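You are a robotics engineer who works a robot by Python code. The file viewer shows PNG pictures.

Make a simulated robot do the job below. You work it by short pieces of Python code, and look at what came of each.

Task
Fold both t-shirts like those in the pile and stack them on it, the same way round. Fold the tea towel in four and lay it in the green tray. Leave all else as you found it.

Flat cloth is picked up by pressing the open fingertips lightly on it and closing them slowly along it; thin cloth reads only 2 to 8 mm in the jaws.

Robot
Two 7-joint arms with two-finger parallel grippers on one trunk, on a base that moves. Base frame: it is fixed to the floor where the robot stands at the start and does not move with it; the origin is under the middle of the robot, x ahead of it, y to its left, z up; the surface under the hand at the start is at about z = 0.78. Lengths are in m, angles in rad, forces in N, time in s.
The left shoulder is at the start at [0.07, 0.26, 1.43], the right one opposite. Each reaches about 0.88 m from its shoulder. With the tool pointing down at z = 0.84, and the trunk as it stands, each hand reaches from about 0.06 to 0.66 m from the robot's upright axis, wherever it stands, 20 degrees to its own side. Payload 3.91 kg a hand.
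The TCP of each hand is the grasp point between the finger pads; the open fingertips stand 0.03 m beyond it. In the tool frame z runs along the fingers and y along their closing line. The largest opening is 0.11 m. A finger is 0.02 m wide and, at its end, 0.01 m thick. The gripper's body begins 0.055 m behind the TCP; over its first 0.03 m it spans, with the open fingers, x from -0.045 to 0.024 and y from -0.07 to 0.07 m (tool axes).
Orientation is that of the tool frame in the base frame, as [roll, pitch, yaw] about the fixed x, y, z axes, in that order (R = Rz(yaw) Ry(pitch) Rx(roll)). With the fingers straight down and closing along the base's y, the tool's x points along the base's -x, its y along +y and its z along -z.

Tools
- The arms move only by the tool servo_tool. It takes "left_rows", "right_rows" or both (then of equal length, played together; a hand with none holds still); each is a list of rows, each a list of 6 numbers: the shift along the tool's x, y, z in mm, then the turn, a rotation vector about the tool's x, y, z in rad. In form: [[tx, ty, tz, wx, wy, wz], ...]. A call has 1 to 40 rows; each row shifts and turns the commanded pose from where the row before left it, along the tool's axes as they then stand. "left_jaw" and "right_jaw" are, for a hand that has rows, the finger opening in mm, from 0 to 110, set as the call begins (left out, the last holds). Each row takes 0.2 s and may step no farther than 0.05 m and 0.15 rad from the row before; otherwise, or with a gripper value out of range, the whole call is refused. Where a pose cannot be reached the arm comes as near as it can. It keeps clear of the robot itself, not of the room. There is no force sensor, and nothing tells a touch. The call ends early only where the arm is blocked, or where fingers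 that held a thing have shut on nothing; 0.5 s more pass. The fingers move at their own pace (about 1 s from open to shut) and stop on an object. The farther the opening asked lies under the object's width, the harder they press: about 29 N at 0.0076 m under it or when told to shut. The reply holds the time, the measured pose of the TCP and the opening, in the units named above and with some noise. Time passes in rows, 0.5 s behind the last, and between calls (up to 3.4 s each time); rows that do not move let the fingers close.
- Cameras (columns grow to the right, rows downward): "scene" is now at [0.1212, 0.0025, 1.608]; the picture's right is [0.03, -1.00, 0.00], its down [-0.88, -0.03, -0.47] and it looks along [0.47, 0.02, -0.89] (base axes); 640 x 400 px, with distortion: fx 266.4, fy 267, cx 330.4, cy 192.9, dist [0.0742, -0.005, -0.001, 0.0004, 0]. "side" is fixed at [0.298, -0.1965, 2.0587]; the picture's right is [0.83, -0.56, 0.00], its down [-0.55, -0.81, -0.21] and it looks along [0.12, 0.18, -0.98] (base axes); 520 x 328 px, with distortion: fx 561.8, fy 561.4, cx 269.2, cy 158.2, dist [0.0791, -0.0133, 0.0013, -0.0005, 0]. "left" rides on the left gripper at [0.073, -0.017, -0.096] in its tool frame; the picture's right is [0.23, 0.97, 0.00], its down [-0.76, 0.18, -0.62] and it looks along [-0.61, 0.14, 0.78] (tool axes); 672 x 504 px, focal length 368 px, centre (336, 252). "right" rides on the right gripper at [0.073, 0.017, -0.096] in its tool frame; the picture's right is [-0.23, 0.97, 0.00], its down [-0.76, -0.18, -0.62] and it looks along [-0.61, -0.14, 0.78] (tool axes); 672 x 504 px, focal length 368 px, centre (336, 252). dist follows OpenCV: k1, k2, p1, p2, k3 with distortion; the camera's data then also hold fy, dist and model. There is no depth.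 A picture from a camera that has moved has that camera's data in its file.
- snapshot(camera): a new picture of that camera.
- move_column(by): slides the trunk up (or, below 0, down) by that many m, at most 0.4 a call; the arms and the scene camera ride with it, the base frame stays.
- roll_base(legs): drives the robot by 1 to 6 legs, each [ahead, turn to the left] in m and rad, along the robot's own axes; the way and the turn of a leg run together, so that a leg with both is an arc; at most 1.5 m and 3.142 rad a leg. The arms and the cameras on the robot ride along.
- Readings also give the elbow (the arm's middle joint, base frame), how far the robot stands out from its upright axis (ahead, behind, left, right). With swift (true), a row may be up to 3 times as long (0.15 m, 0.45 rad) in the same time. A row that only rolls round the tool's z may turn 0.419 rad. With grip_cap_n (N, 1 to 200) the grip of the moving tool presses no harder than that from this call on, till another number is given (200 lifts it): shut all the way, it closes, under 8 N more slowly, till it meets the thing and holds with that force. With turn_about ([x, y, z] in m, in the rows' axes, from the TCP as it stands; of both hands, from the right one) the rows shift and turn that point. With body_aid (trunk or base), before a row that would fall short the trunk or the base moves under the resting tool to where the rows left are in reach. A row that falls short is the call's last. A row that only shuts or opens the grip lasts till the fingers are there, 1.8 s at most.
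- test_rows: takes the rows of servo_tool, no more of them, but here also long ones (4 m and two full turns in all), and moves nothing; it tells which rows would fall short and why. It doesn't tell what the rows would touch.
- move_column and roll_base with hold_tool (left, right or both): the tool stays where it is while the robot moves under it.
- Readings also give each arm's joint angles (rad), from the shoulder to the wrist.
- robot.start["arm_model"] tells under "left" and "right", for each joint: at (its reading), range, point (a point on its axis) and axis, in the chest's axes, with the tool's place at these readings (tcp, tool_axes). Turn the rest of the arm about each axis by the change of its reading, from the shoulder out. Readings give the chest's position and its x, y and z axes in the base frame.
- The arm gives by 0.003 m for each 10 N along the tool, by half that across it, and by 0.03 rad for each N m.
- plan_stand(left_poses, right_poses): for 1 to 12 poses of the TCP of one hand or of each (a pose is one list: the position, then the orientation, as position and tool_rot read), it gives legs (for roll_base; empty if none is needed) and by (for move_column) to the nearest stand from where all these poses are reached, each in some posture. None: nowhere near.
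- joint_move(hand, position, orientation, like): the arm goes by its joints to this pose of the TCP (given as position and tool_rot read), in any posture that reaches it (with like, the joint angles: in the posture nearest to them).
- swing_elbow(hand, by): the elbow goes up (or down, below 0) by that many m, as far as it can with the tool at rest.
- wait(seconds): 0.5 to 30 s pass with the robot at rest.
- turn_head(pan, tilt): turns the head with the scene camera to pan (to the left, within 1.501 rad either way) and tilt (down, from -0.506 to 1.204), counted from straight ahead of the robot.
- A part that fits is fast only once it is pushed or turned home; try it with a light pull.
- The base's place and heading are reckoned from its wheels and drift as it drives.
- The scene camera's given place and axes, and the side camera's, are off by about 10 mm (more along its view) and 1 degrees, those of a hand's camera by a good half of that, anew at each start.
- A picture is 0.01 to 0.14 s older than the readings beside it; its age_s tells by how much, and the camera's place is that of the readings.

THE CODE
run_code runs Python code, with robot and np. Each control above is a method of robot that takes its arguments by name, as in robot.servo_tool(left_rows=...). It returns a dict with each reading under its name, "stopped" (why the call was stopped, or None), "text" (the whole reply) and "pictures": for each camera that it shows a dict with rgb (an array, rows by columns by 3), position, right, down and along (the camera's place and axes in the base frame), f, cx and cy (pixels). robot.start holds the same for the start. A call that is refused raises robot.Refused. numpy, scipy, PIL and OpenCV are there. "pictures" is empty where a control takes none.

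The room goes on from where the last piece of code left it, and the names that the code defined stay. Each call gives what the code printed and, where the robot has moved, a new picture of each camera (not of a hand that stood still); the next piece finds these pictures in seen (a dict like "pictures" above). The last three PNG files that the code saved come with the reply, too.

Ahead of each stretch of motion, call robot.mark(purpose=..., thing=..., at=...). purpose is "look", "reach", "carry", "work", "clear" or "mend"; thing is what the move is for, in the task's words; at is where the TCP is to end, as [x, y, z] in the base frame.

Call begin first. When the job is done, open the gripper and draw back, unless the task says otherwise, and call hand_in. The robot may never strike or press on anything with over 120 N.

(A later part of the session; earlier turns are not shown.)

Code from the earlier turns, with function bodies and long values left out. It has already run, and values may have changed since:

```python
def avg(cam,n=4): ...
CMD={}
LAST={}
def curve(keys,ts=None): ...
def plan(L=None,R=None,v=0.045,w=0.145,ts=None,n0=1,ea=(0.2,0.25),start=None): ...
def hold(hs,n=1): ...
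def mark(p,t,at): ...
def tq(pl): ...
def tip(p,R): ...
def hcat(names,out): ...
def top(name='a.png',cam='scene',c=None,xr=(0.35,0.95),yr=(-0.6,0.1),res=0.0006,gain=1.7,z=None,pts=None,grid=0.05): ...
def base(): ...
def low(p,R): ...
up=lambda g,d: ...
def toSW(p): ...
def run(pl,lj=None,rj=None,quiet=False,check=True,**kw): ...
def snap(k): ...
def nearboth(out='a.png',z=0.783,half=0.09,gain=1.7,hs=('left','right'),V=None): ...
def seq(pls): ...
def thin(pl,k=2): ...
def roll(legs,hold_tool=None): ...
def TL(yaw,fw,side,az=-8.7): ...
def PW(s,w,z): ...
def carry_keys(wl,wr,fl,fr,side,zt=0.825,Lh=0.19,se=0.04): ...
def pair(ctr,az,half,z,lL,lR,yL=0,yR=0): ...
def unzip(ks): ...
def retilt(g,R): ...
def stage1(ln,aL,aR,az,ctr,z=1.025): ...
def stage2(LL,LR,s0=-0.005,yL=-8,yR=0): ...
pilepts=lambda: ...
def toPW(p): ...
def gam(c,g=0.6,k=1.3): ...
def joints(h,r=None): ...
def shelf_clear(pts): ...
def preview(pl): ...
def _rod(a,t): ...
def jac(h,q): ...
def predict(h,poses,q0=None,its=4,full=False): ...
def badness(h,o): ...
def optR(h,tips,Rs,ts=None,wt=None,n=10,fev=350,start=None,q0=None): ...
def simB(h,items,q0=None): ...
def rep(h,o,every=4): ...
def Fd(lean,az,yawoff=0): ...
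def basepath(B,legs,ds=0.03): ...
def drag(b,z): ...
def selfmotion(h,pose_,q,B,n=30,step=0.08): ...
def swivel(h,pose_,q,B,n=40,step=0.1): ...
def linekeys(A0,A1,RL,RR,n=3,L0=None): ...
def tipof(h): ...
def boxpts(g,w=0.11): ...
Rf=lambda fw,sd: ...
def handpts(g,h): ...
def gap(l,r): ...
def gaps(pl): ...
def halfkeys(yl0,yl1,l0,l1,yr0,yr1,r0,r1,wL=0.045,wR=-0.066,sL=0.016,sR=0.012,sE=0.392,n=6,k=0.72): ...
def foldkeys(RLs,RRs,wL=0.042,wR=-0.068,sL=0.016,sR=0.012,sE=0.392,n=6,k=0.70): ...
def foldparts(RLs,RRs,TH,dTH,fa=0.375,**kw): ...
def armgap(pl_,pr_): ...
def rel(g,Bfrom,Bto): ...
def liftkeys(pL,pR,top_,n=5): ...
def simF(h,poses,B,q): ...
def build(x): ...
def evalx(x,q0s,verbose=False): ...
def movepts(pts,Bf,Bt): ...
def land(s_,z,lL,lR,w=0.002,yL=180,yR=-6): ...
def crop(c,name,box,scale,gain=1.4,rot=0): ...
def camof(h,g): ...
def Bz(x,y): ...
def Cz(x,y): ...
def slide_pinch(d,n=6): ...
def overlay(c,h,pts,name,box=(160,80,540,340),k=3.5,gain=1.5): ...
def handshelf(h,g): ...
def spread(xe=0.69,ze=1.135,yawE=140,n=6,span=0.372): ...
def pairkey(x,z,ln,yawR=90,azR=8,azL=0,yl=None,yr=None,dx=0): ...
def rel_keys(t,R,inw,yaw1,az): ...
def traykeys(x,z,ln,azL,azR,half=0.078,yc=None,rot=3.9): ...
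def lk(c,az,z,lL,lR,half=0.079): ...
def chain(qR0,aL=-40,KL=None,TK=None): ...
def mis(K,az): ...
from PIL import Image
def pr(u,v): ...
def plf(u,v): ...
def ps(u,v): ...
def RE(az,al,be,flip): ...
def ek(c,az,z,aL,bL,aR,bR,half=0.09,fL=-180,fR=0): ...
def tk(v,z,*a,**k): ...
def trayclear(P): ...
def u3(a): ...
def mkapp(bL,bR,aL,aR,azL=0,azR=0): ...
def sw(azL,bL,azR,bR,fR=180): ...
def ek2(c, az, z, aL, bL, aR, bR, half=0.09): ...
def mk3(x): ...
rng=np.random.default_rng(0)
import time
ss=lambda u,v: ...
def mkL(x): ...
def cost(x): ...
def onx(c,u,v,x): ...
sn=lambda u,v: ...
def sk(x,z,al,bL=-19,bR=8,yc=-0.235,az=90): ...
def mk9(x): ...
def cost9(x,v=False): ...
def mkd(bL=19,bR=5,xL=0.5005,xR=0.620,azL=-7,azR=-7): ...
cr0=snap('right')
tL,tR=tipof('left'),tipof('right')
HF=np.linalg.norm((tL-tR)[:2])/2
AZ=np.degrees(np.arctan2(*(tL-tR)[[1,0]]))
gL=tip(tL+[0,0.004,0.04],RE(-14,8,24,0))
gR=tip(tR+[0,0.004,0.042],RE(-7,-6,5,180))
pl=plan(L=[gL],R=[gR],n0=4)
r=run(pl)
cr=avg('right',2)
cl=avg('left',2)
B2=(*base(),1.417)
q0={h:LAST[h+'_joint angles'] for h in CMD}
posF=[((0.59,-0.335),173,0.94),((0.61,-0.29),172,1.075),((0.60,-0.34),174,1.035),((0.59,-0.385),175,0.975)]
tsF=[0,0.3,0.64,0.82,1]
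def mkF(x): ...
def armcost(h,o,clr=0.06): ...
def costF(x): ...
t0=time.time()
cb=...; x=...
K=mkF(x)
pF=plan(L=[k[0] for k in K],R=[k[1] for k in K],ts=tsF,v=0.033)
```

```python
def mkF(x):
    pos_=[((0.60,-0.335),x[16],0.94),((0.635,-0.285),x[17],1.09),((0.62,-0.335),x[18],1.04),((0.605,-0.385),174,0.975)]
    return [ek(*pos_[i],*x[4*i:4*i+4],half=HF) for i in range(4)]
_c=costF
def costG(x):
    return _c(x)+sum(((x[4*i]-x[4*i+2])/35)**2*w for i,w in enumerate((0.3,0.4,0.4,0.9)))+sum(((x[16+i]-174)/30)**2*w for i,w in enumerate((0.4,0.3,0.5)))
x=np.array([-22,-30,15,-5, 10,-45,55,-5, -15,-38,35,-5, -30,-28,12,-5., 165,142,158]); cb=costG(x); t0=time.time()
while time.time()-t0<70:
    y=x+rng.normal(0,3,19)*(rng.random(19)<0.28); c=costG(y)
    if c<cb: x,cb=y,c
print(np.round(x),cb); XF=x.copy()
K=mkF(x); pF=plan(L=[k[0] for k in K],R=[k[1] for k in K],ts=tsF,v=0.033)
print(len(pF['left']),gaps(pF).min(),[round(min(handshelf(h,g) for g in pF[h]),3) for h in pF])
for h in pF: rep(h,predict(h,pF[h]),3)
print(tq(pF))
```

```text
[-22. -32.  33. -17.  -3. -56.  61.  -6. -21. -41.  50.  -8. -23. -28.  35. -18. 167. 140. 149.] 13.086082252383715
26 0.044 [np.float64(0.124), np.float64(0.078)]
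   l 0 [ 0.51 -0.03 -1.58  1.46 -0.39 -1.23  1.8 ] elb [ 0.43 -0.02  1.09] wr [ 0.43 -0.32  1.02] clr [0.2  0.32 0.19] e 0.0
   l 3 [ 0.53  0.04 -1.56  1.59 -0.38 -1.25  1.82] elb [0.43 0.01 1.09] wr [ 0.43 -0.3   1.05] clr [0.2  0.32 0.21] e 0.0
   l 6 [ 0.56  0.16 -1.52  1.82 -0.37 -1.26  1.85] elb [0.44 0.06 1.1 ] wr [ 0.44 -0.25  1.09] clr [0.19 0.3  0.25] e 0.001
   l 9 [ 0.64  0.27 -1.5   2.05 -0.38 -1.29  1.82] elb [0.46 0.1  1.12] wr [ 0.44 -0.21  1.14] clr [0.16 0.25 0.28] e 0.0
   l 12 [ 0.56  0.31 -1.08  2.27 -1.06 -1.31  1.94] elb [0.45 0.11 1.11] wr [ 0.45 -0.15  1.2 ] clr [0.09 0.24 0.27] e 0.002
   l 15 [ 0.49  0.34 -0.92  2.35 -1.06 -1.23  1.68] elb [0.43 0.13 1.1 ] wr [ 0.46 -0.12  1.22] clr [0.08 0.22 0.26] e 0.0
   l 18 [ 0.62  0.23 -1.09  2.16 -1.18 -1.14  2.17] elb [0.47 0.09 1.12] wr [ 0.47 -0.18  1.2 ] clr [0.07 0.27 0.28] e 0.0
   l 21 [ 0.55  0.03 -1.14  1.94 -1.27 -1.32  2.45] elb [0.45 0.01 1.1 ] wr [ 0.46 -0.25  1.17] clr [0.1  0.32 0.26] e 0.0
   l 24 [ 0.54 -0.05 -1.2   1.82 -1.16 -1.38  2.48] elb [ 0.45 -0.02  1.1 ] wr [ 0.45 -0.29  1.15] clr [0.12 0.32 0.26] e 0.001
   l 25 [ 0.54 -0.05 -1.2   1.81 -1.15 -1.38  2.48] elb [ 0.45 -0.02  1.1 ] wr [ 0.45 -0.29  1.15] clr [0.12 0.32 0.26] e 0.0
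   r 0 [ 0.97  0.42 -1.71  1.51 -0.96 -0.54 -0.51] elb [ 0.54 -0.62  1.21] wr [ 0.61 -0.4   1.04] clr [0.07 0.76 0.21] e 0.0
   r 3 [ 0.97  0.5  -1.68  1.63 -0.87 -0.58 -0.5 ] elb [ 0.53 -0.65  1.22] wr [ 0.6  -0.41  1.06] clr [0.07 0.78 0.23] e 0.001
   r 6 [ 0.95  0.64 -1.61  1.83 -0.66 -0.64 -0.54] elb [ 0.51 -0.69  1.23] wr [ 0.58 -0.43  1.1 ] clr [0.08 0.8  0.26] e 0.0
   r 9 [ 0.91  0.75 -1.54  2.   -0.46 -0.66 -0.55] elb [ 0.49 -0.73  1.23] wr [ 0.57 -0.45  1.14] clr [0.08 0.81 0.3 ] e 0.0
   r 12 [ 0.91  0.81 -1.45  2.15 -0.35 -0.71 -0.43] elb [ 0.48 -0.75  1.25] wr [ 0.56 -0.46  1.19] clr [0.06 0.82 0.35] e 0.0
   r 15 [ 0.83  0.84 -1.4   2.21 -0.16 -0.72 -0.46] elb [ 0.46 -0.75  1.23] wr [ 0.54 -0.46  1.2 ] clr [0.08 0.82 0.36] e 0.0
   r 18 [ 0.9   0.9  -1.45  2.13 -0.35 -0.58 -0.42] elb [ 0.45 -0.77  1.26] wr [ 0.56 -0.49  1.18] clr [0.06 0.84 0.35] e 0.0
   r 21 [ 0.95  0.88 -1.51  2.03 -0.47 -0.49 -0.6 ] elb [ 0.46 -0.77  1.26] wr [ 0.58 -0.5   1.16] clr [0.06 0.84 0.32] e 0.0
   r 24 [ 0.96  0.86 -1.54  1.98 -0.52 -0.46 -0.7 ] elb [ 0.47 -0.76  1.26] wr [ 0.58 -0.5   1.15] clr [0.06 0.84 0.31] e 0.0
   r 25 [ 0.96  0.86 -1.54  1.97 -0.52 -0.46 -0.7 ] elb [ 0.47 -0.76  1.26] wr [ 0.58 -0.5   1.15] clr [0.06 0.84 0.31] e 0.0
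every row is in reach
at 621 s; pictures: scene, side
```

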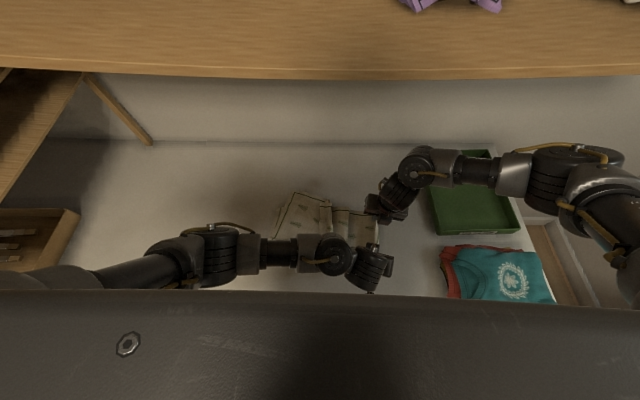

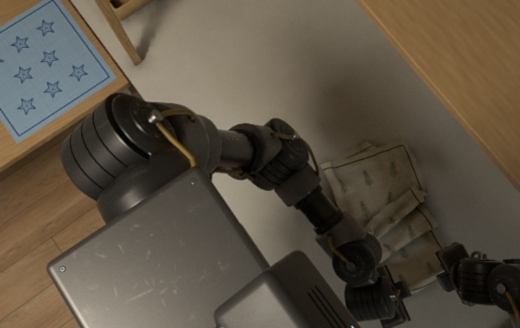

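```python
K=[ek((0.60,-0.335),165,0.94,-22,-32,30,-12,half=HF),ek((0.63,-0.285),146,1.09,-12,-50,60,-6,half=HF),ek((0.618,-0.335),153,1.04,-22,-40,48,-8,half=HF),ek((0.60,-0.385),164,0.975,-24,-31,35,-12,half=HF)]
pF=plan(L=[k[0] for k in K],R=[k[1] for k in K],ts=tsF,v=0.033)
print(len(pF['left']),gaps(pF).min(),[round(min(handshelf(h,g) for g in pF[h]),3) for h in pF])
ok=True
for h in pF:
    o=predict(h,pF[h]); rep(h,o,6); ok&=max(a[2] for a in o)<0.004 and min(a[0][5] for a in o)>-1.42 and min(shelf_clear(a[1])[0] for a in o)>0.045
print(ok)
if ok:
    mark('work','tea towel',pF['right'][-1][0]); r=run(pF)
    top('a.png','scene',xr=(0.44,0.80),yr=(-0.5,0.03),res=0.0005,gain=1.9,c=avg('scene',3))
    top('b.png','side',xr=(0.44,0.80),yr=(-0.5,0.03),res=0.0005,gain=1.9,c=avg('side',3))
```

```text
26 0.056 [np.float64(0.118), np.float64(0.061)]
   l 0 [ 0.51 -0.03 -1.58  1.46 -0.39 -1.23  1.8 ] elb [ 0.43 -0.02  1.09] wr [ 0.43 -0.32  1.02] clr [0.2  0.32 0.19] e 0.0
   l 6 [ 0.55  0.17 -1.5   1.83 -0.39 -1.24  1.84] elb [0.44 0.06 1.1 ] wr [ 0.44 -0.25  1.09] clr [0.19 0.29 0.25] e 0.002
   l 12 [ 0.98  0.23 -1.48  2.27 -1.41 -1.21  2.88] elb [0.56 0.08 1.21] wr [ 0.46 -0.16  1.21] clr [0.04 0.27 0.37] e 0.0
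   l 18 [ 0.87  0.23 -1.4   2.17 -1.1  -1.14  2.51] elb [0.53 0.08 1.18] wr [ 0.47 -0.19  1.2 ] clr [0.06 0.27 0.34] e 0.0
   l 24 [ 0.77  0.07 -1.48  1.9  -0.93 -1.18  2.48] elb [0.51 0.02 1.14] wr [ 0.45 -0.26  1.15] clr [0.11 0.32 0.3 ] e 0.0
   l 25 [ 0.76  0.06 -1.48  1.89 -0.92 -1.18  2.47] elb [0.51 0.02 1.14] wr [ 0.45 -0.26  1.15] clr [0.11 0.32 0.3 ] e 0.0
   r 0 [ 0.97  0.42 -1.71  1.5  -0.96 -0.54 -0.51] elb [ 0.54 -0.62  1.21] wr [ 0.61 -0.4   1.04] clr [0.07 0.76 0.21] e 0.0
   r 6 [ 0.98  0.62 -1.6   1.8  -0.76 -0.58 -0.47] elb [ 0.52 -0.69  1.23] wr [ 0.59 -0.43  1.11] clr [0.07 0.8  0.27] e 0.0
   r 12 [ 0.95  0.8  -1.43  2.13 -0.48 -0.62 -0.36] elb [ 0.48 -0.74  1.25] wr [ 0.57 -0.46  1.2 ] clr [0.04 0.82 0.36] e 0.0
   r 18 [ 0.92  0.88 -1.42  2.11 -0.46 -0.52 -0.4 ] elb [ 0.46 -0.77  1.26] wr [ 0.57 -0.49  1.19] clr [0.05 0.84 0.35] e 0.0
   r 24 [ 0.95  0.87 -1.5   2.   -0.6  -0.48 -0.53] elb [ 0.47 -0.76  1.26] wr [ 0.58 -0.51  1.15] clr [0.06 0.84 0.32] e 0.0
   r 25 [ 0.95  0.87 -1.51  1.99 -0.6  -0.48 -0.54] elb [ 0.47 -0.76  1.26] wr [ 0.58 -0.51  1.15] clr [0.06 0.84 0.32] e 0.0
False
at 621 s; pictures: none, as the robot has not moved
```

```python
def mkF(x):
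    pos_=[((0.60,-0.335),x[16],0.94),((0.635,-0.285),x[17],1.09),((0.62,-0.335),x[18],1.04),((0.603,-0.385),165,0.975)]
    return [ek(*pos_[i],*x[4*i:4*i+4],half=HF) for i in range(4)]
x=XF.copy(); x[12:16]=[-20,-34,35,-14]; cb=costG(x); t0=time.time()
while time.time()-t0<50:
    y=x+rng.normal(0,2.5,19)*(rng.random(19)<0.28); c=costG(y)
    if c<cb: x,cb=y,c
print(np.round(x),cb); XF=x.copy()
K=mkF(x); pF=plan(L=[k[0] for k in K],R=[k[1] for k in K],ts=tsF,v=0.033)
print(len(pF['left']),gaps(pF).min(),[round(min(handshelf(h,g) for g in pF[h]),3) for h in pF])
ok=True
for h in pF:
    o=predict(h,pF[h]); rep(h,o,4); ok&=max(a[2] for a in o)<0.004 and min(a[0][5] for a in o)>-1.42 and min(shelf_clear(a[1])[0] for a in o)>0.05
print(ok)
```

```text
[-17. -35.  32. -11.  -1. -56.  62.  -6. -23. -41.  50.  -8. -19. -32.  35. -14. 159. 139. 148.] 12.181792798690294
26 0.056 [np.float64(0.12), np.float64(0.079)]
   l 0 [ 0.51 -0.03 -1.58  1.46 -0.39 -1.23  1.8 ] elb [ 0.43 -0.02  1.09] wr [ 0.43 -0.32  1.02] clr [0.2  0.32 0.19] e 0.0
   l 4 [ 0.56  0.08 -1.57  1.67 -0.39 -1.26  1.81] elb [0.44 0.03 1.09] wr [ 0.43 -0.28  1.06] clr [0.19 0.32 0.22] e 0.001
   l 8 [ 0.63  0.25 -1.52  1.98 -0.41 -1.26  1.8 ] elb [0.46 0.09 1.12] wr [ 0.44 -0.22  1.12] clr [0.17 0.26 0.28] e 0.001
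   l 12 [ 0.62  0.32 -1.14  2.27 -1.08 -1.31  1.96] elb [0.46 0.12 1.12] wr [ 0.45 -0.15  1.2 ] clr [0.08 0.23 0.28] e 0.002
   l 16 [ 0.63  0.33 -1.06  2.31 -1.19 -1.19  2.01] elb [0.47 0.12 1.13] wr [ 0.47 -0.14  1.21] clr [0.06 0.23 0.29] e 0.0
   l 20 [ 0.56  0.12 -1.12  2.03 -1.17 -1.24  2.21] elb [0.45 0.04 1.1 ] wr [ 0.46 -0.22  1.18] clr [0.09 0.31 0.26] e 0.0
   l 24 [ 0.55  0.   -1.23  1.86 -1.04 -1.37  2.24] elb [ 0.45 -0.    1.1 ] wr [ 0.45 -0.28  1.15] clr [0.12 0.32 0.26] e 0.001
   l 25 [ 0.55 -0.   -1.24  1.85 -1.03 -1.37  2.24] elb [ 0.45 -0.    1.1 ] wr [ 0.45 -0.28  1.15] clr [0.12 0.32 0.26] e 0.0
   r 0 [ 0.97  0.42 -1.71  1.5  -0.96 -0.54 -0.51] elb [ 0.54 -0.62  1.21] wr [ 0.61 -0.4   1.04] clr [0.07 0.77 0.21] e 0.0
   r 4 [ 0.97  0.55 -1.65  1.69 -0.84 -0.58 -0.46] elb [ 0.53 -0.67  1.22] wr [ 0.6  -0.42  1.08] clr [0.07 0.79 0.24] e 0.0
   r 8 [ 0.92  0.72 -1.54  1.94 -0.58 -0.64 -0.44] elb [ 0.49 -0.72  1.23] wr [ 0.57 -0.45  1.13] clr [0.08 0.81 0.29] e 0.0
   r 12 [ 0.89  0.81 -1.42  2.16 -0.37 -0.72 -0.38] elb [ 0.47 -0.75  1.24] wr [ 0.55 -0.46  1.19] clr [0.06 0.82 0.36] e 0.0
   r 16 [ 0.83  0.85 -1.39  2.2  -0.23 -0.71 -0.44] elb [ 0.45 -0.76  1.24] wr [ 0.55 -0.47  1.19] clr [0.07 0.83 0.36] e 0.0
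   r 20 [ 0.92  0.89 -1.46  2.08 -0.47 -0.56 -0.47] elb [ 0.46 -0.77  1.26] wr [ 0.57 -0.5   1.17] clr [0.06 0.84 0.33] e 0.0
   r 24 [ 0.95  0.87 -1.51  2.01 -0.58 -0.53 -0.55] elb [ 0.47 -0.76  1.26] wr [ 0.58 -0.5   1.15] clr [0.06 0.84 0.32] e 0.0
   r 25 [ 0.95  0.86 -1.51  2.   -0.58 -0.53 -0.55] elb [ 0.47 -0.76  1.26] wr [ 0.58 -0.5   1.15] clr [0.06 0.84 0.32] e 0.0
True
at 621 s; pictures: none, as the robot has not moved
```

```python
mark('work','tea towel',pF['right'][-1][0])
k=15
r=run({h:pF[h][:k] for h in pF})
rest={h:pF[h][k:] for h in pF}; preview(rest)
crop(snap('scene'),'a.png',(240,130,440,290),5,gain=1.8)
```

```text
t 624.4 stopped None base [0.1756, -0.2394, 0.012] chest z 1.4171
  left [ 0.5696 -0.2295  1.1062] w 0.0039 err [-0.6  0.2  0.8] [-0.002 -0.002 -0.005] elbow [0.415, 0.132, 1.097] q [ 0.44  0.35 -0.92  2.35 -0.92 -1.26  1.46]
  right [ 0.657  -0.3405  1.1039] w 0.0043 err [-4.1  2.3  1.3] [-0.005  0.002  0.005] elbow [0.456, -0.751, 1.228] q [ 0.81  0.82 -1.38  2.22 -0.16 -0.76 -0.48]
  left q [ 0.58 -0.   -1.27  1.85 -1.07 -1.35  2.31] elbow [ 0.46 -0.    1.11] clear shelf/rack/table [0.062 0.211 0.266] q6 min -1.35
  right q [ 0.96  0.86 -1.52  2.   -0.57 -0.52 -0.55] elbow [ 0.47 -0.76  1.26] clear shelf/rack/table [0.06  0.818 0.316] q6 min -0.74
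at 624 s; pictures: scene, right, left, side, a.png
```

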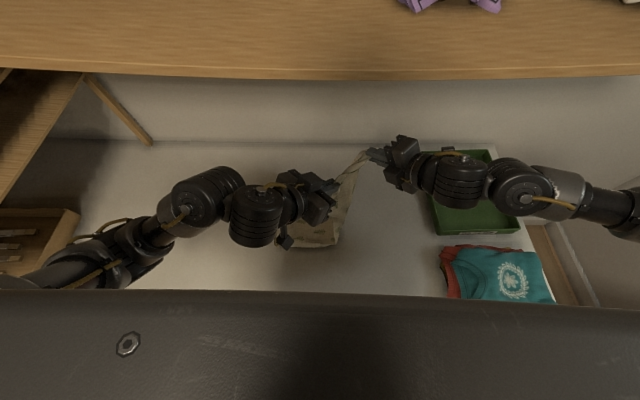

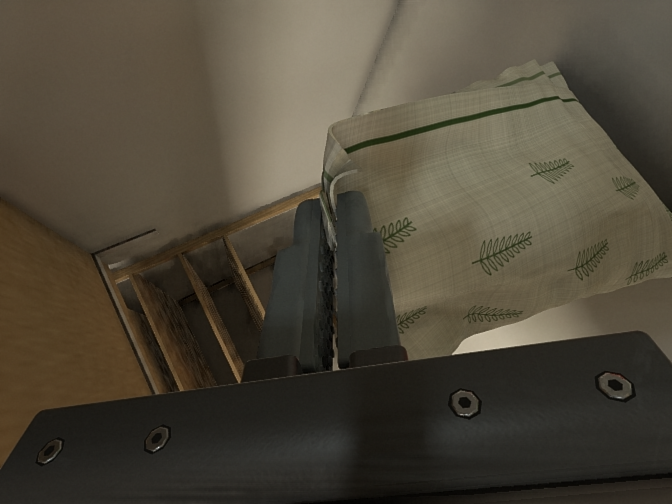

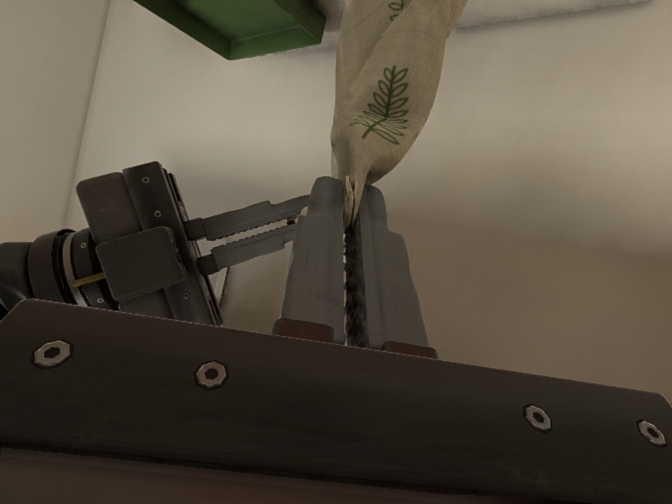

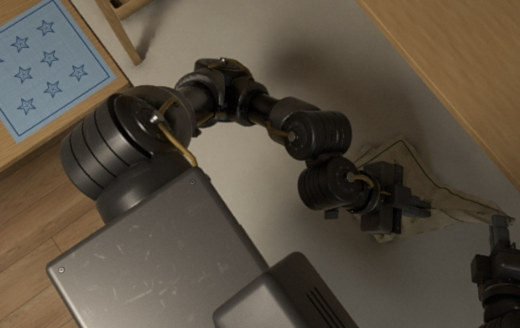

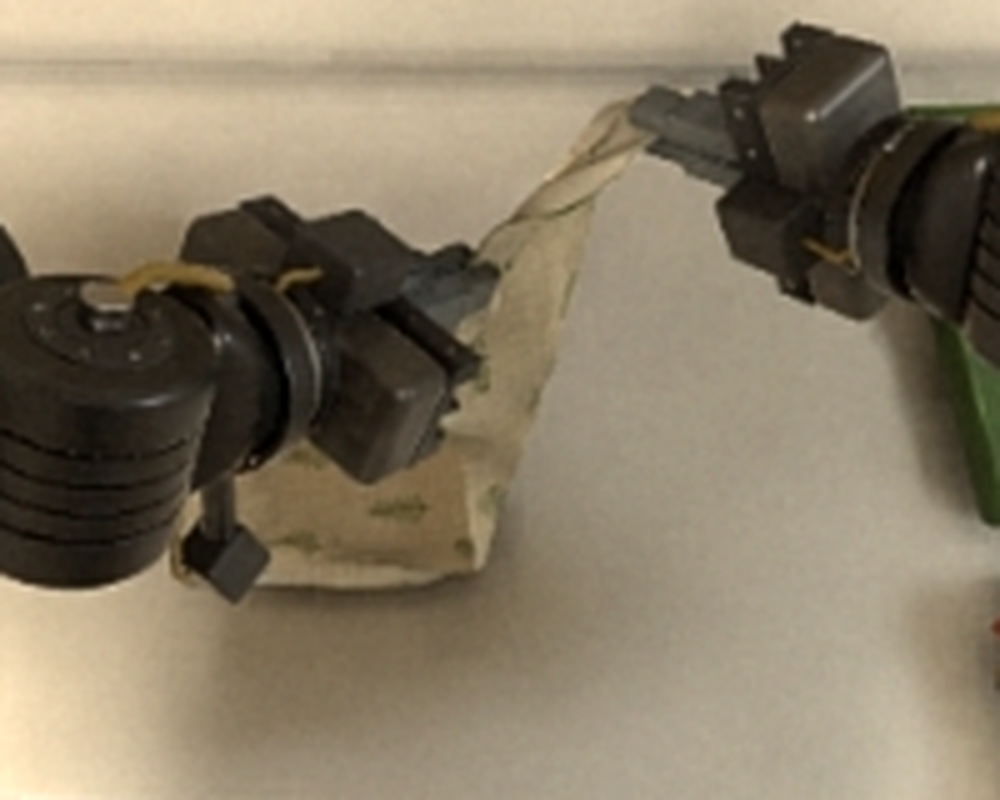

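```python
mark('work','tea towel',pF['right'][-1][0])
r=run(rest)
top('a1.png','scene',xr=(0.44,0.80),yr=(-0.48,-0.05),res=0.00065,gain=1.9,c=avg('scene',3))
top('a2.png','side',xr=(0.44,0.80),yr=(-0.48,-0.05),res=0.00065,gain=1.9,c=avg('side',3))
hcat(['a1.png','a2.png'],'a.png')
```

```text
t 627.2 stopped None base [0.1756, -0.2394, 0.012] chest z 1.4172
  left [ 0.5312 -0.3559  0.9989] w 0.0037 err [ 0.   1.3 -0.1] [ 0.    -0.003 -0.004] elbow [0.46, -0.004, 1.108] q [ 0.59  0.   -1.28  1.85 -1.09 -1.35  2.34]
  right [ 0.6491 -0.4149  0.999 ] w 0.0043 err [-0.9 -0.3  0.1] [0.001 0.002 0.004] elbow [0.469, -0.762, 1.262] q [ 0.95  0.87 -1.51  2.   -0.58 -0.52 -0.56]
at 627 s; pictures: scene, right, left, side, a.png
```

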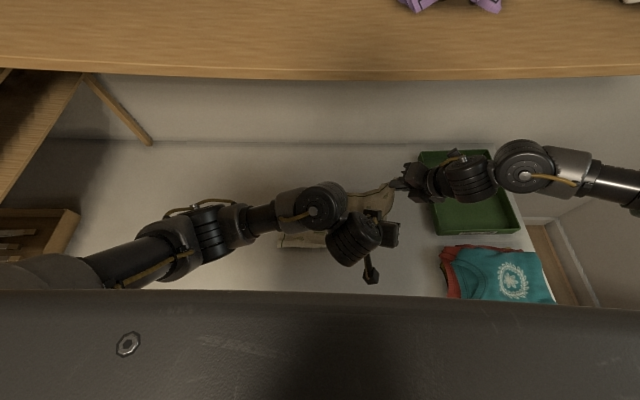

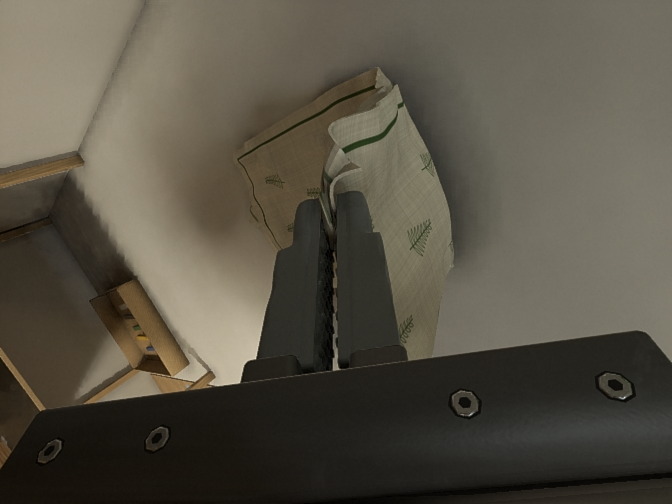

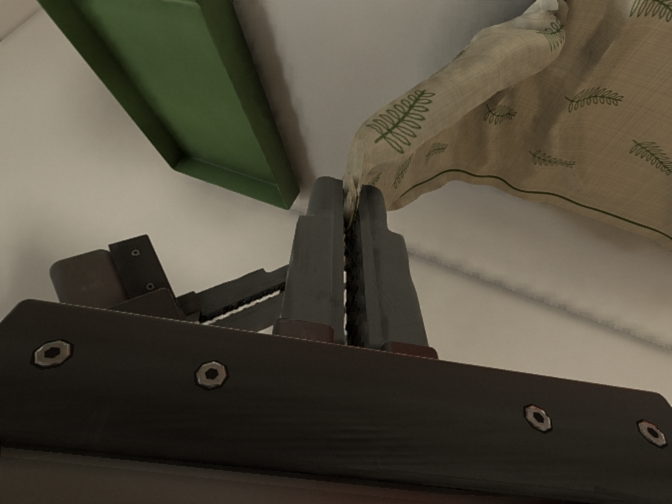

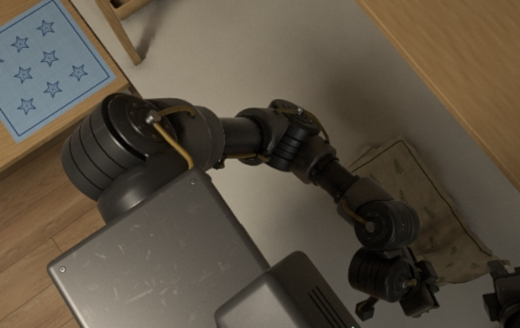

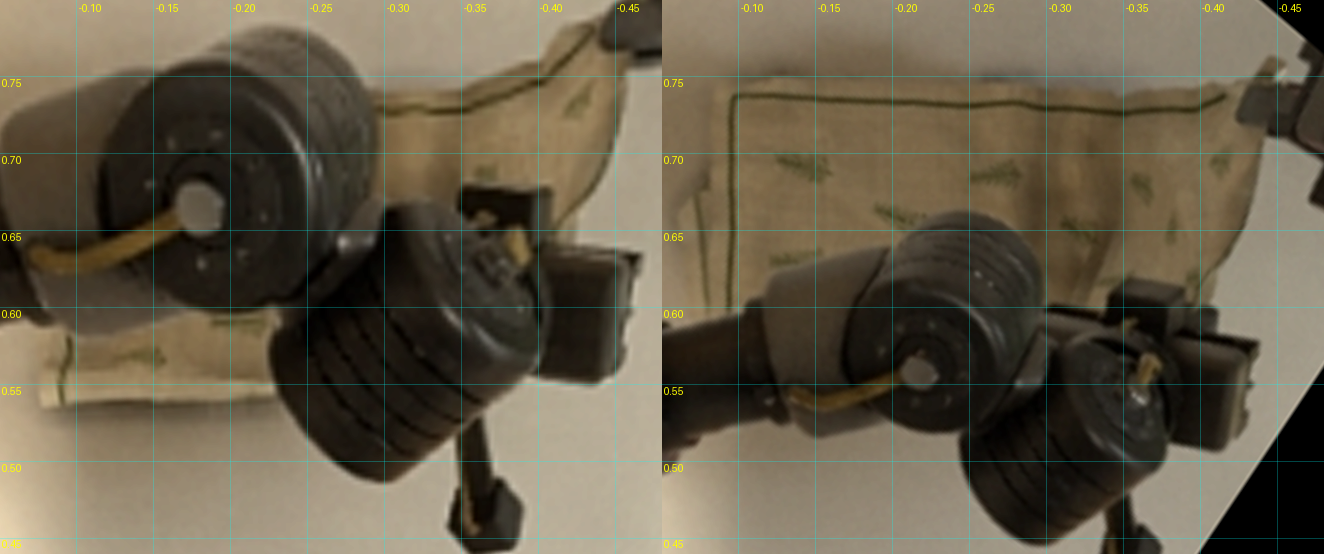

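```python
spec=[((0.607,-0.30),167,0.968,-22,-32,30,-12),((0.612,-0.22),172,0.932,-22,-30,22,-9),((0.615,-0.167),176,0.872,-18,-28,13,-7),((0.616,-0.146),178,0.812,-12,-26,6,-6)]
K=[ek(*s,half=HF) for s in spec]
pG=plan(L=[k[0] for k in K],R=[k[1] for k in K],v=0.03)
print(len(pG['left']),gaps(pG).min())
for h in pG: rep(h,predict(h,pG[h]),3)
print(tq(pG))
```

```text
15 0.058
   l 0 [ 0.58  0.01 -1.27  1.86 -1.09 -1.35  2.34] elb [ 0.46 -0.    1.11] wr [ 0.45 -0.28  1.15] clr [0.12 0.32 0.27] e 0.0
   l 3 [ 0.6   0.19 -1.3   2.02 -1.   -1.28  2.35] elb [0.46 0.07 1.11] wr [ 0.45 -0.21  1.14] clr [0.12 0.28 0.27] e 0.0
   l 6 [ 0.65  0.44 -1.48  2.1  -0.55 -1.19  2.13] elb [0.46 0.16 1.14] wr [ 0.45 -0.14  1.12] clr [0.15 0.19 0.29] e 0.0
   l 9 [ 0.63  0.56 -1.62  2.01 -0.19 -1.1   1.89] elb [0.44 0.2  1.14] wr [ 0.45 -0.1   1.07] clr [0.17 0.15 0.24] e 0.0
   l 12 [ 0.59  0.53 -1.68  1.84 -0.11 -1.06  1.83] elb [0.43 0.19 1.13] wr [ 0.46 -0.1   1.02] clr [0.18 0.16 0.18] e 0.001
   l 14 [ 0.59  0.51 -1.68  1.79 -0.11 -1.05  1.83] elb [0.43 0.18 1.13] wr [ 0.46 -0.1   1.01] clr [0.18 0.17 0.17] e 0.0
   r 0 [ 0.95  0.85 -1.51  2.   -0.59 -0.54 -0.54] elb [ 0.47 -0.76  1.26] wr [ 0.58 -0.5   1.15] clr [0.06 0.84 0.32] e 0.0
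   r 3 [ 1.02  0.64 -1.54  1.93 -0.76 -0.6  -0.39] elb [ 0.52 -0.7   1.25] wr [ 0.59 -0.43  1.15] clr [0.04 0.79 0.32] e 0.0
   r 6 [ 1.08  0.35 -1.58  1.69 -0.92 -0.57 -0.31] elb [ 0.57 -0.6   1.24] wr [ 0.62 -0.33  1.14] clr [0.03 0.7  0.31] e 0.0
   r 9 [ 1.07  0.06 -1.65  1.3  -0.98 -0.48 -0.4 ] elb [ 0.58 -0.48  1.23] wr [ 0.64 -0.24  1.1 ] clr [0.03 0.61 0.27] e 0.0
   r 12 [ 1.01 -0.22 -1.77  0.78 -0.95 -0.35 -0.6 ] elb [ 0.55 -0.38  1.22] wr [ 0.65 -0.18  1.04] clr [0.05 0.55 0.21] e 0.0
   r 14 [ 0.99 -0.3  -1.8   0.61 -0.93 -0.3  -0.67] elb [ 0.54 -0.35  1.22] wr [ 0.65 -0.17  1.03] clr [0.06 0.54 0.19] e 0.0
every row is in reach
at 627 s; pictures: scene, side
```

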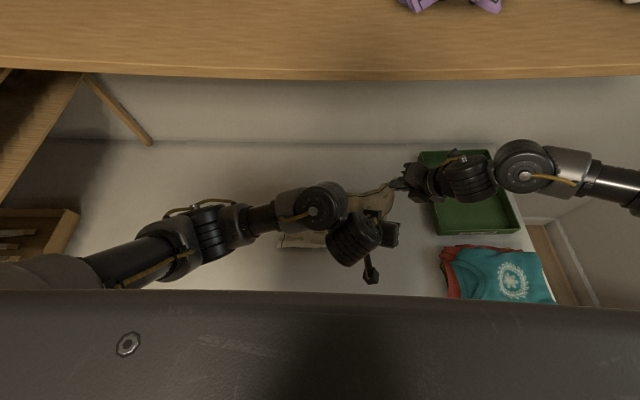

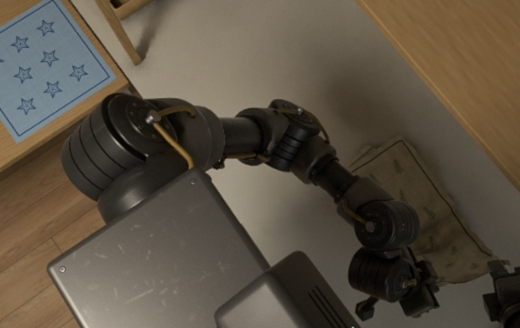

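```python
sv=swivel('right',CMD['right'],LAST['right_joint angles'],B2,n=12,step=0.1)
spec=[((0.607,-0.30),167,0.968,-20,-32,38,-12),((0.612,-0.22),172,0.932,-16,-30,33,-9),((0.615,-0.167),176,0.872,-12,-28,26,-8),((0.616,-0.146),178,0.812,-6,-26,18,-8)]
K=[ek(*s,half=HF) for s in spec]
pG=plan(L=[k[0] for k in K],R=[k[1] for k in K],v=0.03)
print(gaps(pG).min()); rep('left',predict('left',pG['left']),5)
for i in (0,3,6,9):
    print(i,np.round(sv[i][0],2),np.round(sv[i][1][3],3))
    o=predict('right',pG['right'],sv[i][0]); print('   clr',np.round(np.min([shelf_clear(a[1]) for a in o],0),3),'q end',np.round(o[-1][0],2),'q5 min',round(min(a[0][4] for a in o),2),'e',round(max(a[2] for a in o),3))
```

```text
0.058
   l 0 [ 0.58  0.01 -1.27  1.86 -1.1  -1.35  2.34] elb [ 0.46 -0.    1.11] wr [ 0.45 -0.28  1.15] clr [0.12 0.32 0.27] e 0.0
   l 5 [ 0.52  0.27 -1.19  2.07 -1.15 -1.31  2.38] elb [0.44 0.1  1.1 ] wr [ 0.45 -0.17  1.14] clr [0.13 0.25 0.26] e 0.001
   l 10 [ 0.69  0.5  -1.69  1.95 -0.34 -1.2   2.05] elb [0.46 0.18 1.15] wr [ 0.45 -0.12  1.06] clr [0.15 0.17 0.22] e 0.0
   l 14 [ 0.67  0.45 -1.75  1.77 -0.3  -1.17  2.03] elb [0.46 0.16 1.14] wr [ 0.46 -0.12  1.01] clr [0.16 0.19 0.17] e 0.0
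0 [ 0.95  0.87 -1.51  2.01 -0.58 -0.53 -0.56] [ 0.47  -0.762  1.262]
   clr [0.059 0.581 0.184] q end [ 0.94 -0.08 -1.72  0.93 -0.74 -0.36 -0.7 ] q5 min -0.74 e 0.002
3 [ 0.8   0.85 -1.29  2.   -0.7  -0.55 -0.6 ] [ 0.452 -0.759  1.234]
   clr [0.064 0.581 0.184] q end [ 0.88 -0.07 -1.55  0.91 -0.78 -0.45 -0.84] q5 min -0.82 e 0.002
6 [ 0.66  0.82 -1.06  1.99 -0.82 -0.57 -0.65] [ 0.433 -0.751  1.206]
   clr [0.066 0.581 0.184] q end [ 0.81 -0.06 -1.39  0.9  -0.8  -0.55 -0.98] q5 min -0.91 e 0.002
9 [ 0.53  0.76 -0.84  1.99 -0.96 -0.6  -0.69] [ 0.416 -0.737  1.176]
   clr [0.068 0.581 0.184] q end [ 0.75 -0.06 -1.24  0.9  -0.81 -0.64 -1.11] q5 min -1.01 e 0.001
at 627 s; pictures: none, as the robot has not moved
```

```python
mark('work','tea towel',pG['right'][-1][0])
r=run(pG)
top('a1.png','scene',xr=(0.48,0.80),yr=(-0.40,-0.02),res=0.00058,gain=1.9,c=avg('scene',3))
top('a2.png','side',xr=(0.48,0.80),yr=(-0.40,-0.02),res=0.00058,gain=1.9,c=avg('side',3))
hcat(['a1.png','a2.png'],'a.png')
```

```text
t 630.7 stopped None base [0.1756, -0.2394, 0.012] chest z 1.4173
  left [ 0.5422 -0.1392  0.8387] w 0.0037 err [-0.2  1.4 -0.1] [-0.004 -0.001 -0.   ] elbow [0.457, 0.163, 1.1369] q [ 0.67  0.45 -1.76  1.78 -0.29 -1.16  2.03]
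  right [ 0.6707 -0.1566  0.8404] w 0.0043 err [-1.3  0.5  0.1] [ 0.002 -0.001 -0.   ] elbow [0.546, -0.435, 1.192] q [ 0.94 -0.07 -1.71  0.94 -0.74 -0.37 -0.7 ]
at 631 s; pictures: scene, right, left, side, a.png
```

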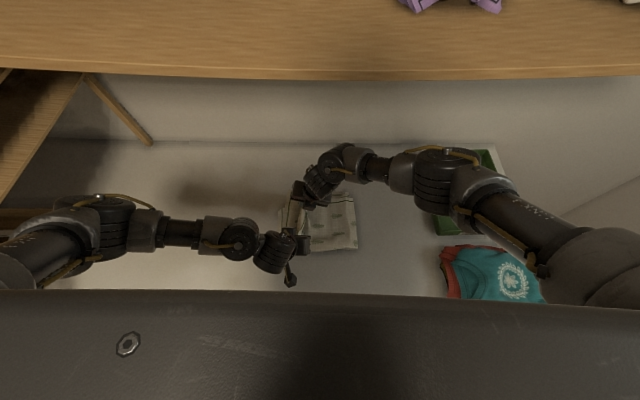

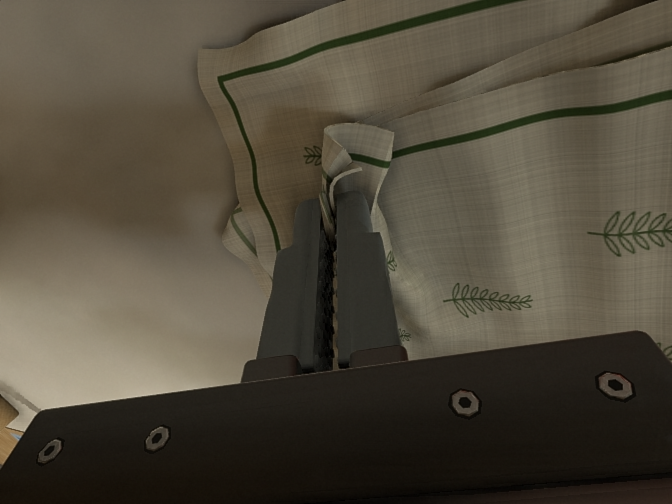

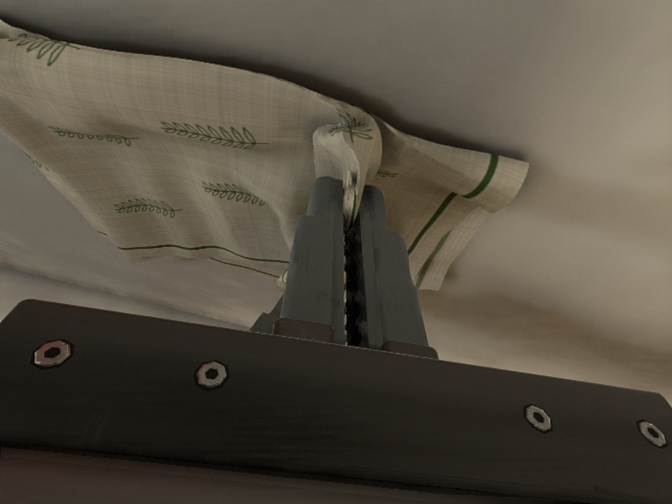

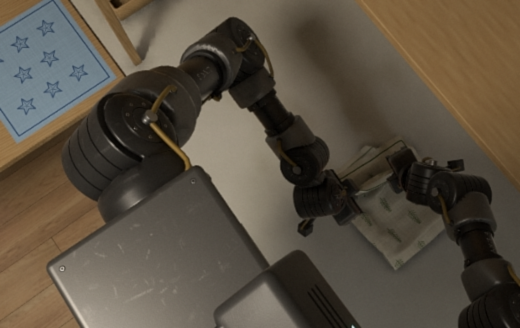

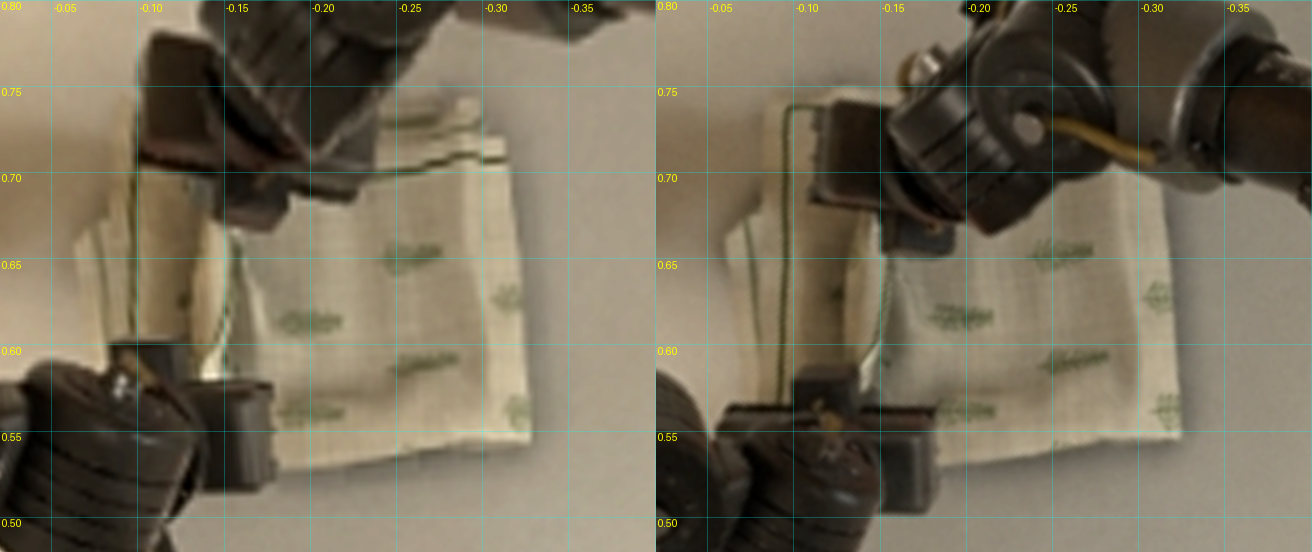

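```python
k1=ek((0.634,-0.135),175,0.812,-6,-26,19,-9,half=HF)
pl=plan(L=[k1[0]],R=[k1[1]],n0=3); print(tq(pl)); preview(pl)
mark('work','tea towel',k1[1][0]); r=run(pl)
top('a1.png','scene',xr=(0.48,0.80),yr=(-0.40,-0.02),res=0.00058,gain=1.9,c=avg('scene',3))
top('a2.png','side',xr=(0.48,0.80),yr=(-0.40,-0.02),res=0.00058,gain=1.9,c=avg('side',3))
hcat(['a1.png','a2.png'],'a.png')
```

```text
every row is in reach
  left q [ 0.71  0.48 -1.75  1.76 -0.32 -1.08  2.  ] elbow [0.46 0.17 1.15] clear shelf/rack/table [0.148 0.178 0.174] q6 min -1.14
  right q [ 0.94 -0.11 -1.7   0.85 -0.7  -0.35 -0.71] elbow [ 0.54 -0.42  1.19] clear shelf/rack/table [0.08  0.575 0.182] q6 min -0.36
t 631.9 stopped None base [0.1756, -0.2394, 0.012] chest z 1.4168
  left [ 0.5607 -0.1246  0.8393] w 0.0037 err [-0.1  1.2  0.5] [-0.    -0.004 -0.   ] elbow [0.467, 0.174, 1.15] q [ 0.72  0.48 -1.78  1.76 -0.31 -1.08  2.01]
  right [ 0.6879 -0.1491  0.8402] w 0.0043 err [-0.9  0.4  0.2] [ 0.001 -0.002 -0.002] elbow [0.544, -0.422, 1.192] q [ 0.94 -0.11 -1.7   0.86 -0.7  -0.36 -0.7 ]
at 632 s; pictures: scene, right, left, side, a.png
```

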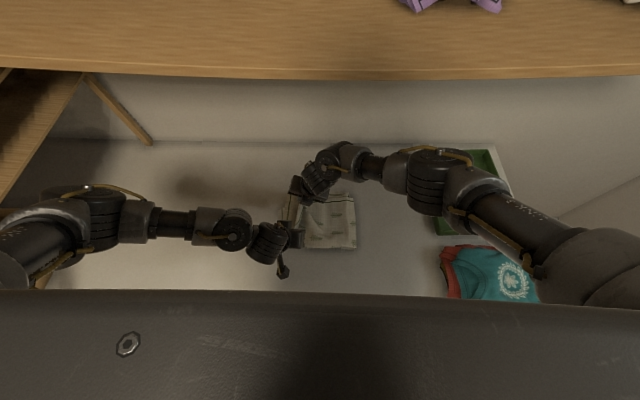

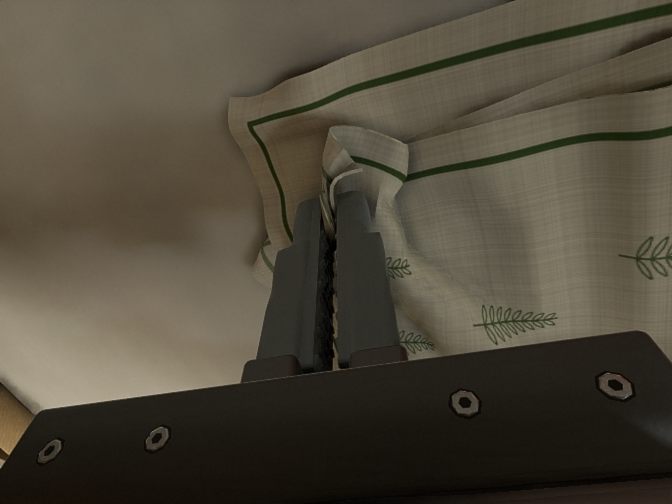

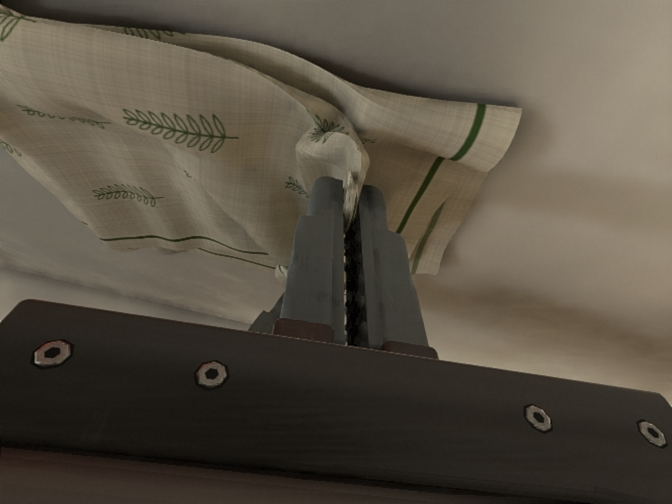

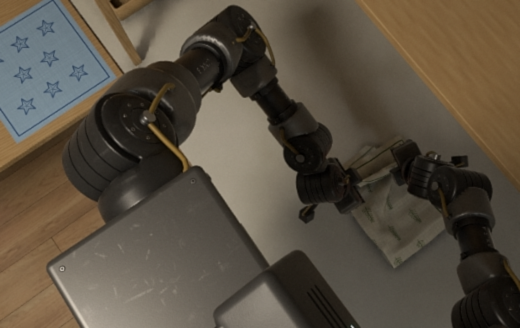

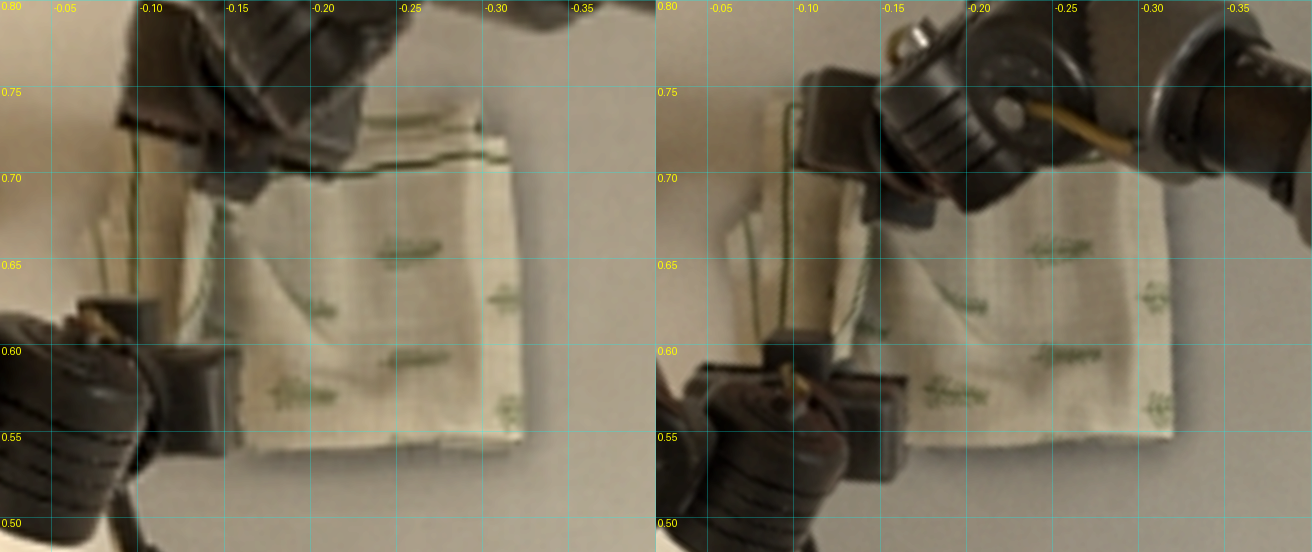

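```python
K=[ek((0.635,-0.118),175,0.813,-6,-26,22,-9,half=HF),ek((0.636,-0.095),175,0.818,-6,-26,27,-10,half=HF),ek((0.632,-0.09),174,0.86,-12,-28,30,-12,half=HF+0.003)]
pl=plan(L=[k[0] for k in K],R=[k[1] for k in K],ts=[0,0.4,0.7,1],n0=9); print(tq(pl)); preview(pl)
mark('clear','tea towel',K[-1][1][0]); r=run(pl,lj=34,rj=34)
top('a1.png','scene',xr=(0.48,0.80),yr=(-0.40,-0.02),res=0.00058,gain=1.9,c=avg('scene',3))
top('a2.png','side',xr=(0.48,0.80),yr=(-0.40,-0.02),res=0.00058,gain=1.9,c=avg('side',3))
hcat(['a1.png','a2.png'],'a.png')
```

```text
every row is in reach
  left q [ 0.78  0.69 -1.84  1.97 -0.15 -1.    1.92] elbow [0.45 0.24 1.19] clear shelf/rack/table [0.125 0.108 0.174] q6 min -1.08
  right q [ 0.93 -0.04 -1.64  1.07 -0.57 -0.43 -0.67] elbow [ 0.55 -0.45  1.19] clear shelf/rack/table [0.081 0.562 0.177] q6 min -0.43
t 634.2 stopped None base [0.1756, -0.2394, 0.012] chest z 1.4174
  left [ 0.555  -0.0752  0.8865] w 0.0338 err [-0.3  1.2  0.6] [0.002 0.001 0.001] elbow [0.451, 0.245, 1.19] q [ 0.78  0.7  -1.83  1.97 -0.15 -1.    1.92]
  right [ 0.6873 -0.1105  0.8854] w 0.0342 err [-0.2  0.1 -0. ] [0.    0.003 0.002] elbow [0.547, -0.448, 1.19] q [ 0.93 -0.04 -1.64  1.07 -0.57 -0.43 -0.67]
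at 634 s; pictures: scene, right, left, side, a.png
```

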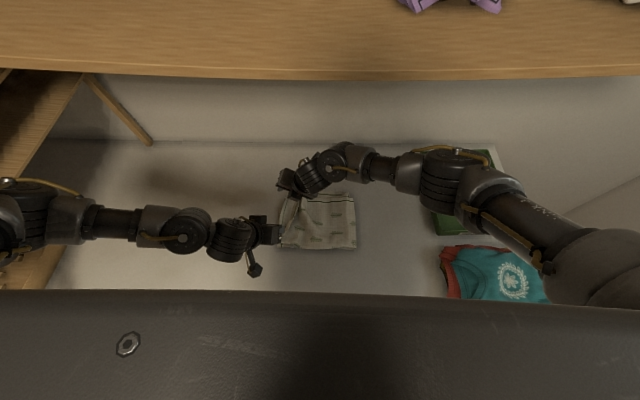

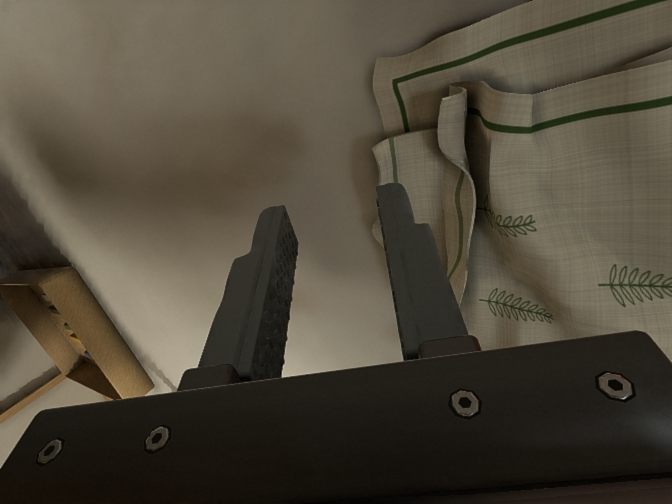

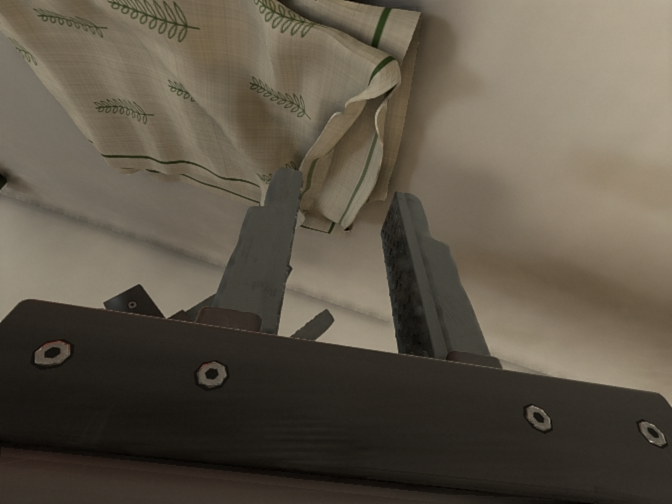

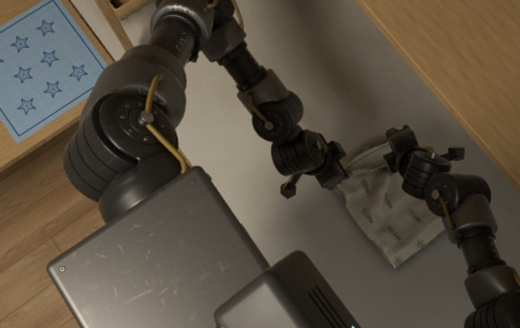

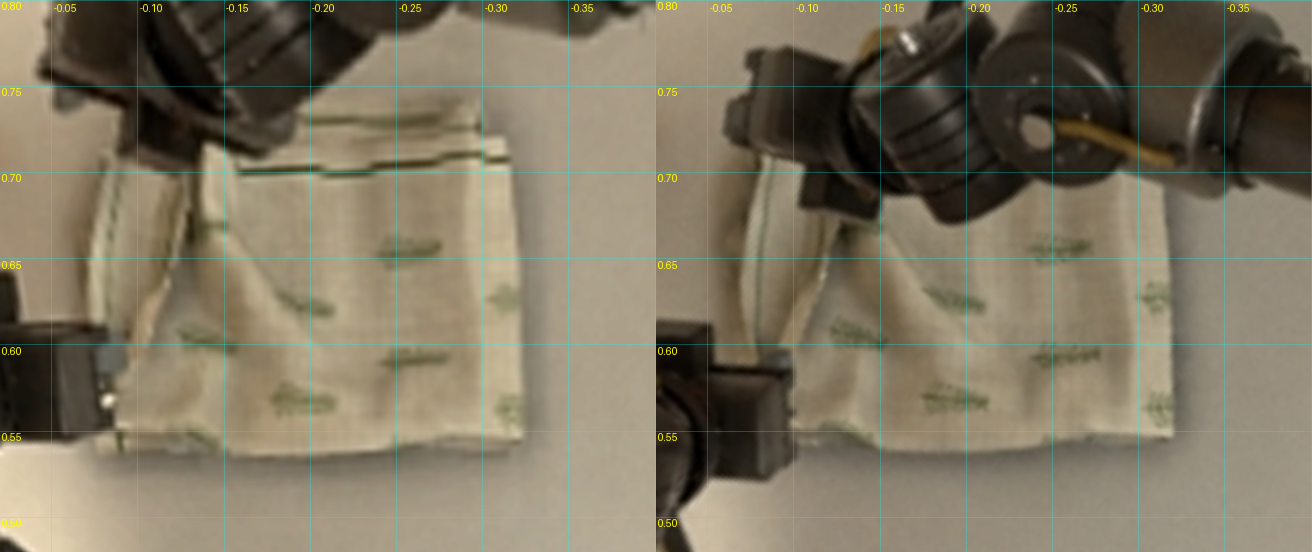

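```python
sc=avg('scene') if 'avg' in globals() else None
top('a.png','scene',c=sc,xr=(0.3,0.95),yr=(-0.9,0.1),res=0.001,gain=1.5)
Image.fromarray(sc['rgb']).resize((1280,800),Image.LANCZOS).save('b.png')
sd=snap('side'); Image.fromarray(sd['rgb']).resize((1040,656),Image.LANCZOS).save('c.png')
print(base(), {h:np.round(LAST[h+'_joints'],2) if h+'_joints' in LAST else None for h in('left','right')}); print(list(LAST.keys()))
```

```text
[ 0.1756 -0.2394  0.012 ] {'left': None, 'right': None}
['stopped', 'text', 'clock', 'left_position', 'left_tool_rot', 'left_grip_width', 'left_joint angles', 'left_elbow', 'right_position', 'right_tool_rot', 'right_grip_width', 'right_joint angles', 'right_elbow', 'trunk travel left (down, up)', 'robot x, y, heading', 'stands out', 'chest position', 'chest axes', 'head pan, tilt', 'pictures', "left joints allow a turn about the tool's z of", "right joints allow a turn about the tool's z of", 'right hand out of reach, approached as far as the arm can', 'stopped in row 12 (left hand)', 'taken', 'left hand out of reach, approached as far as the arm can']
at 634 s; pictures: a.png, b.png, c.png
```

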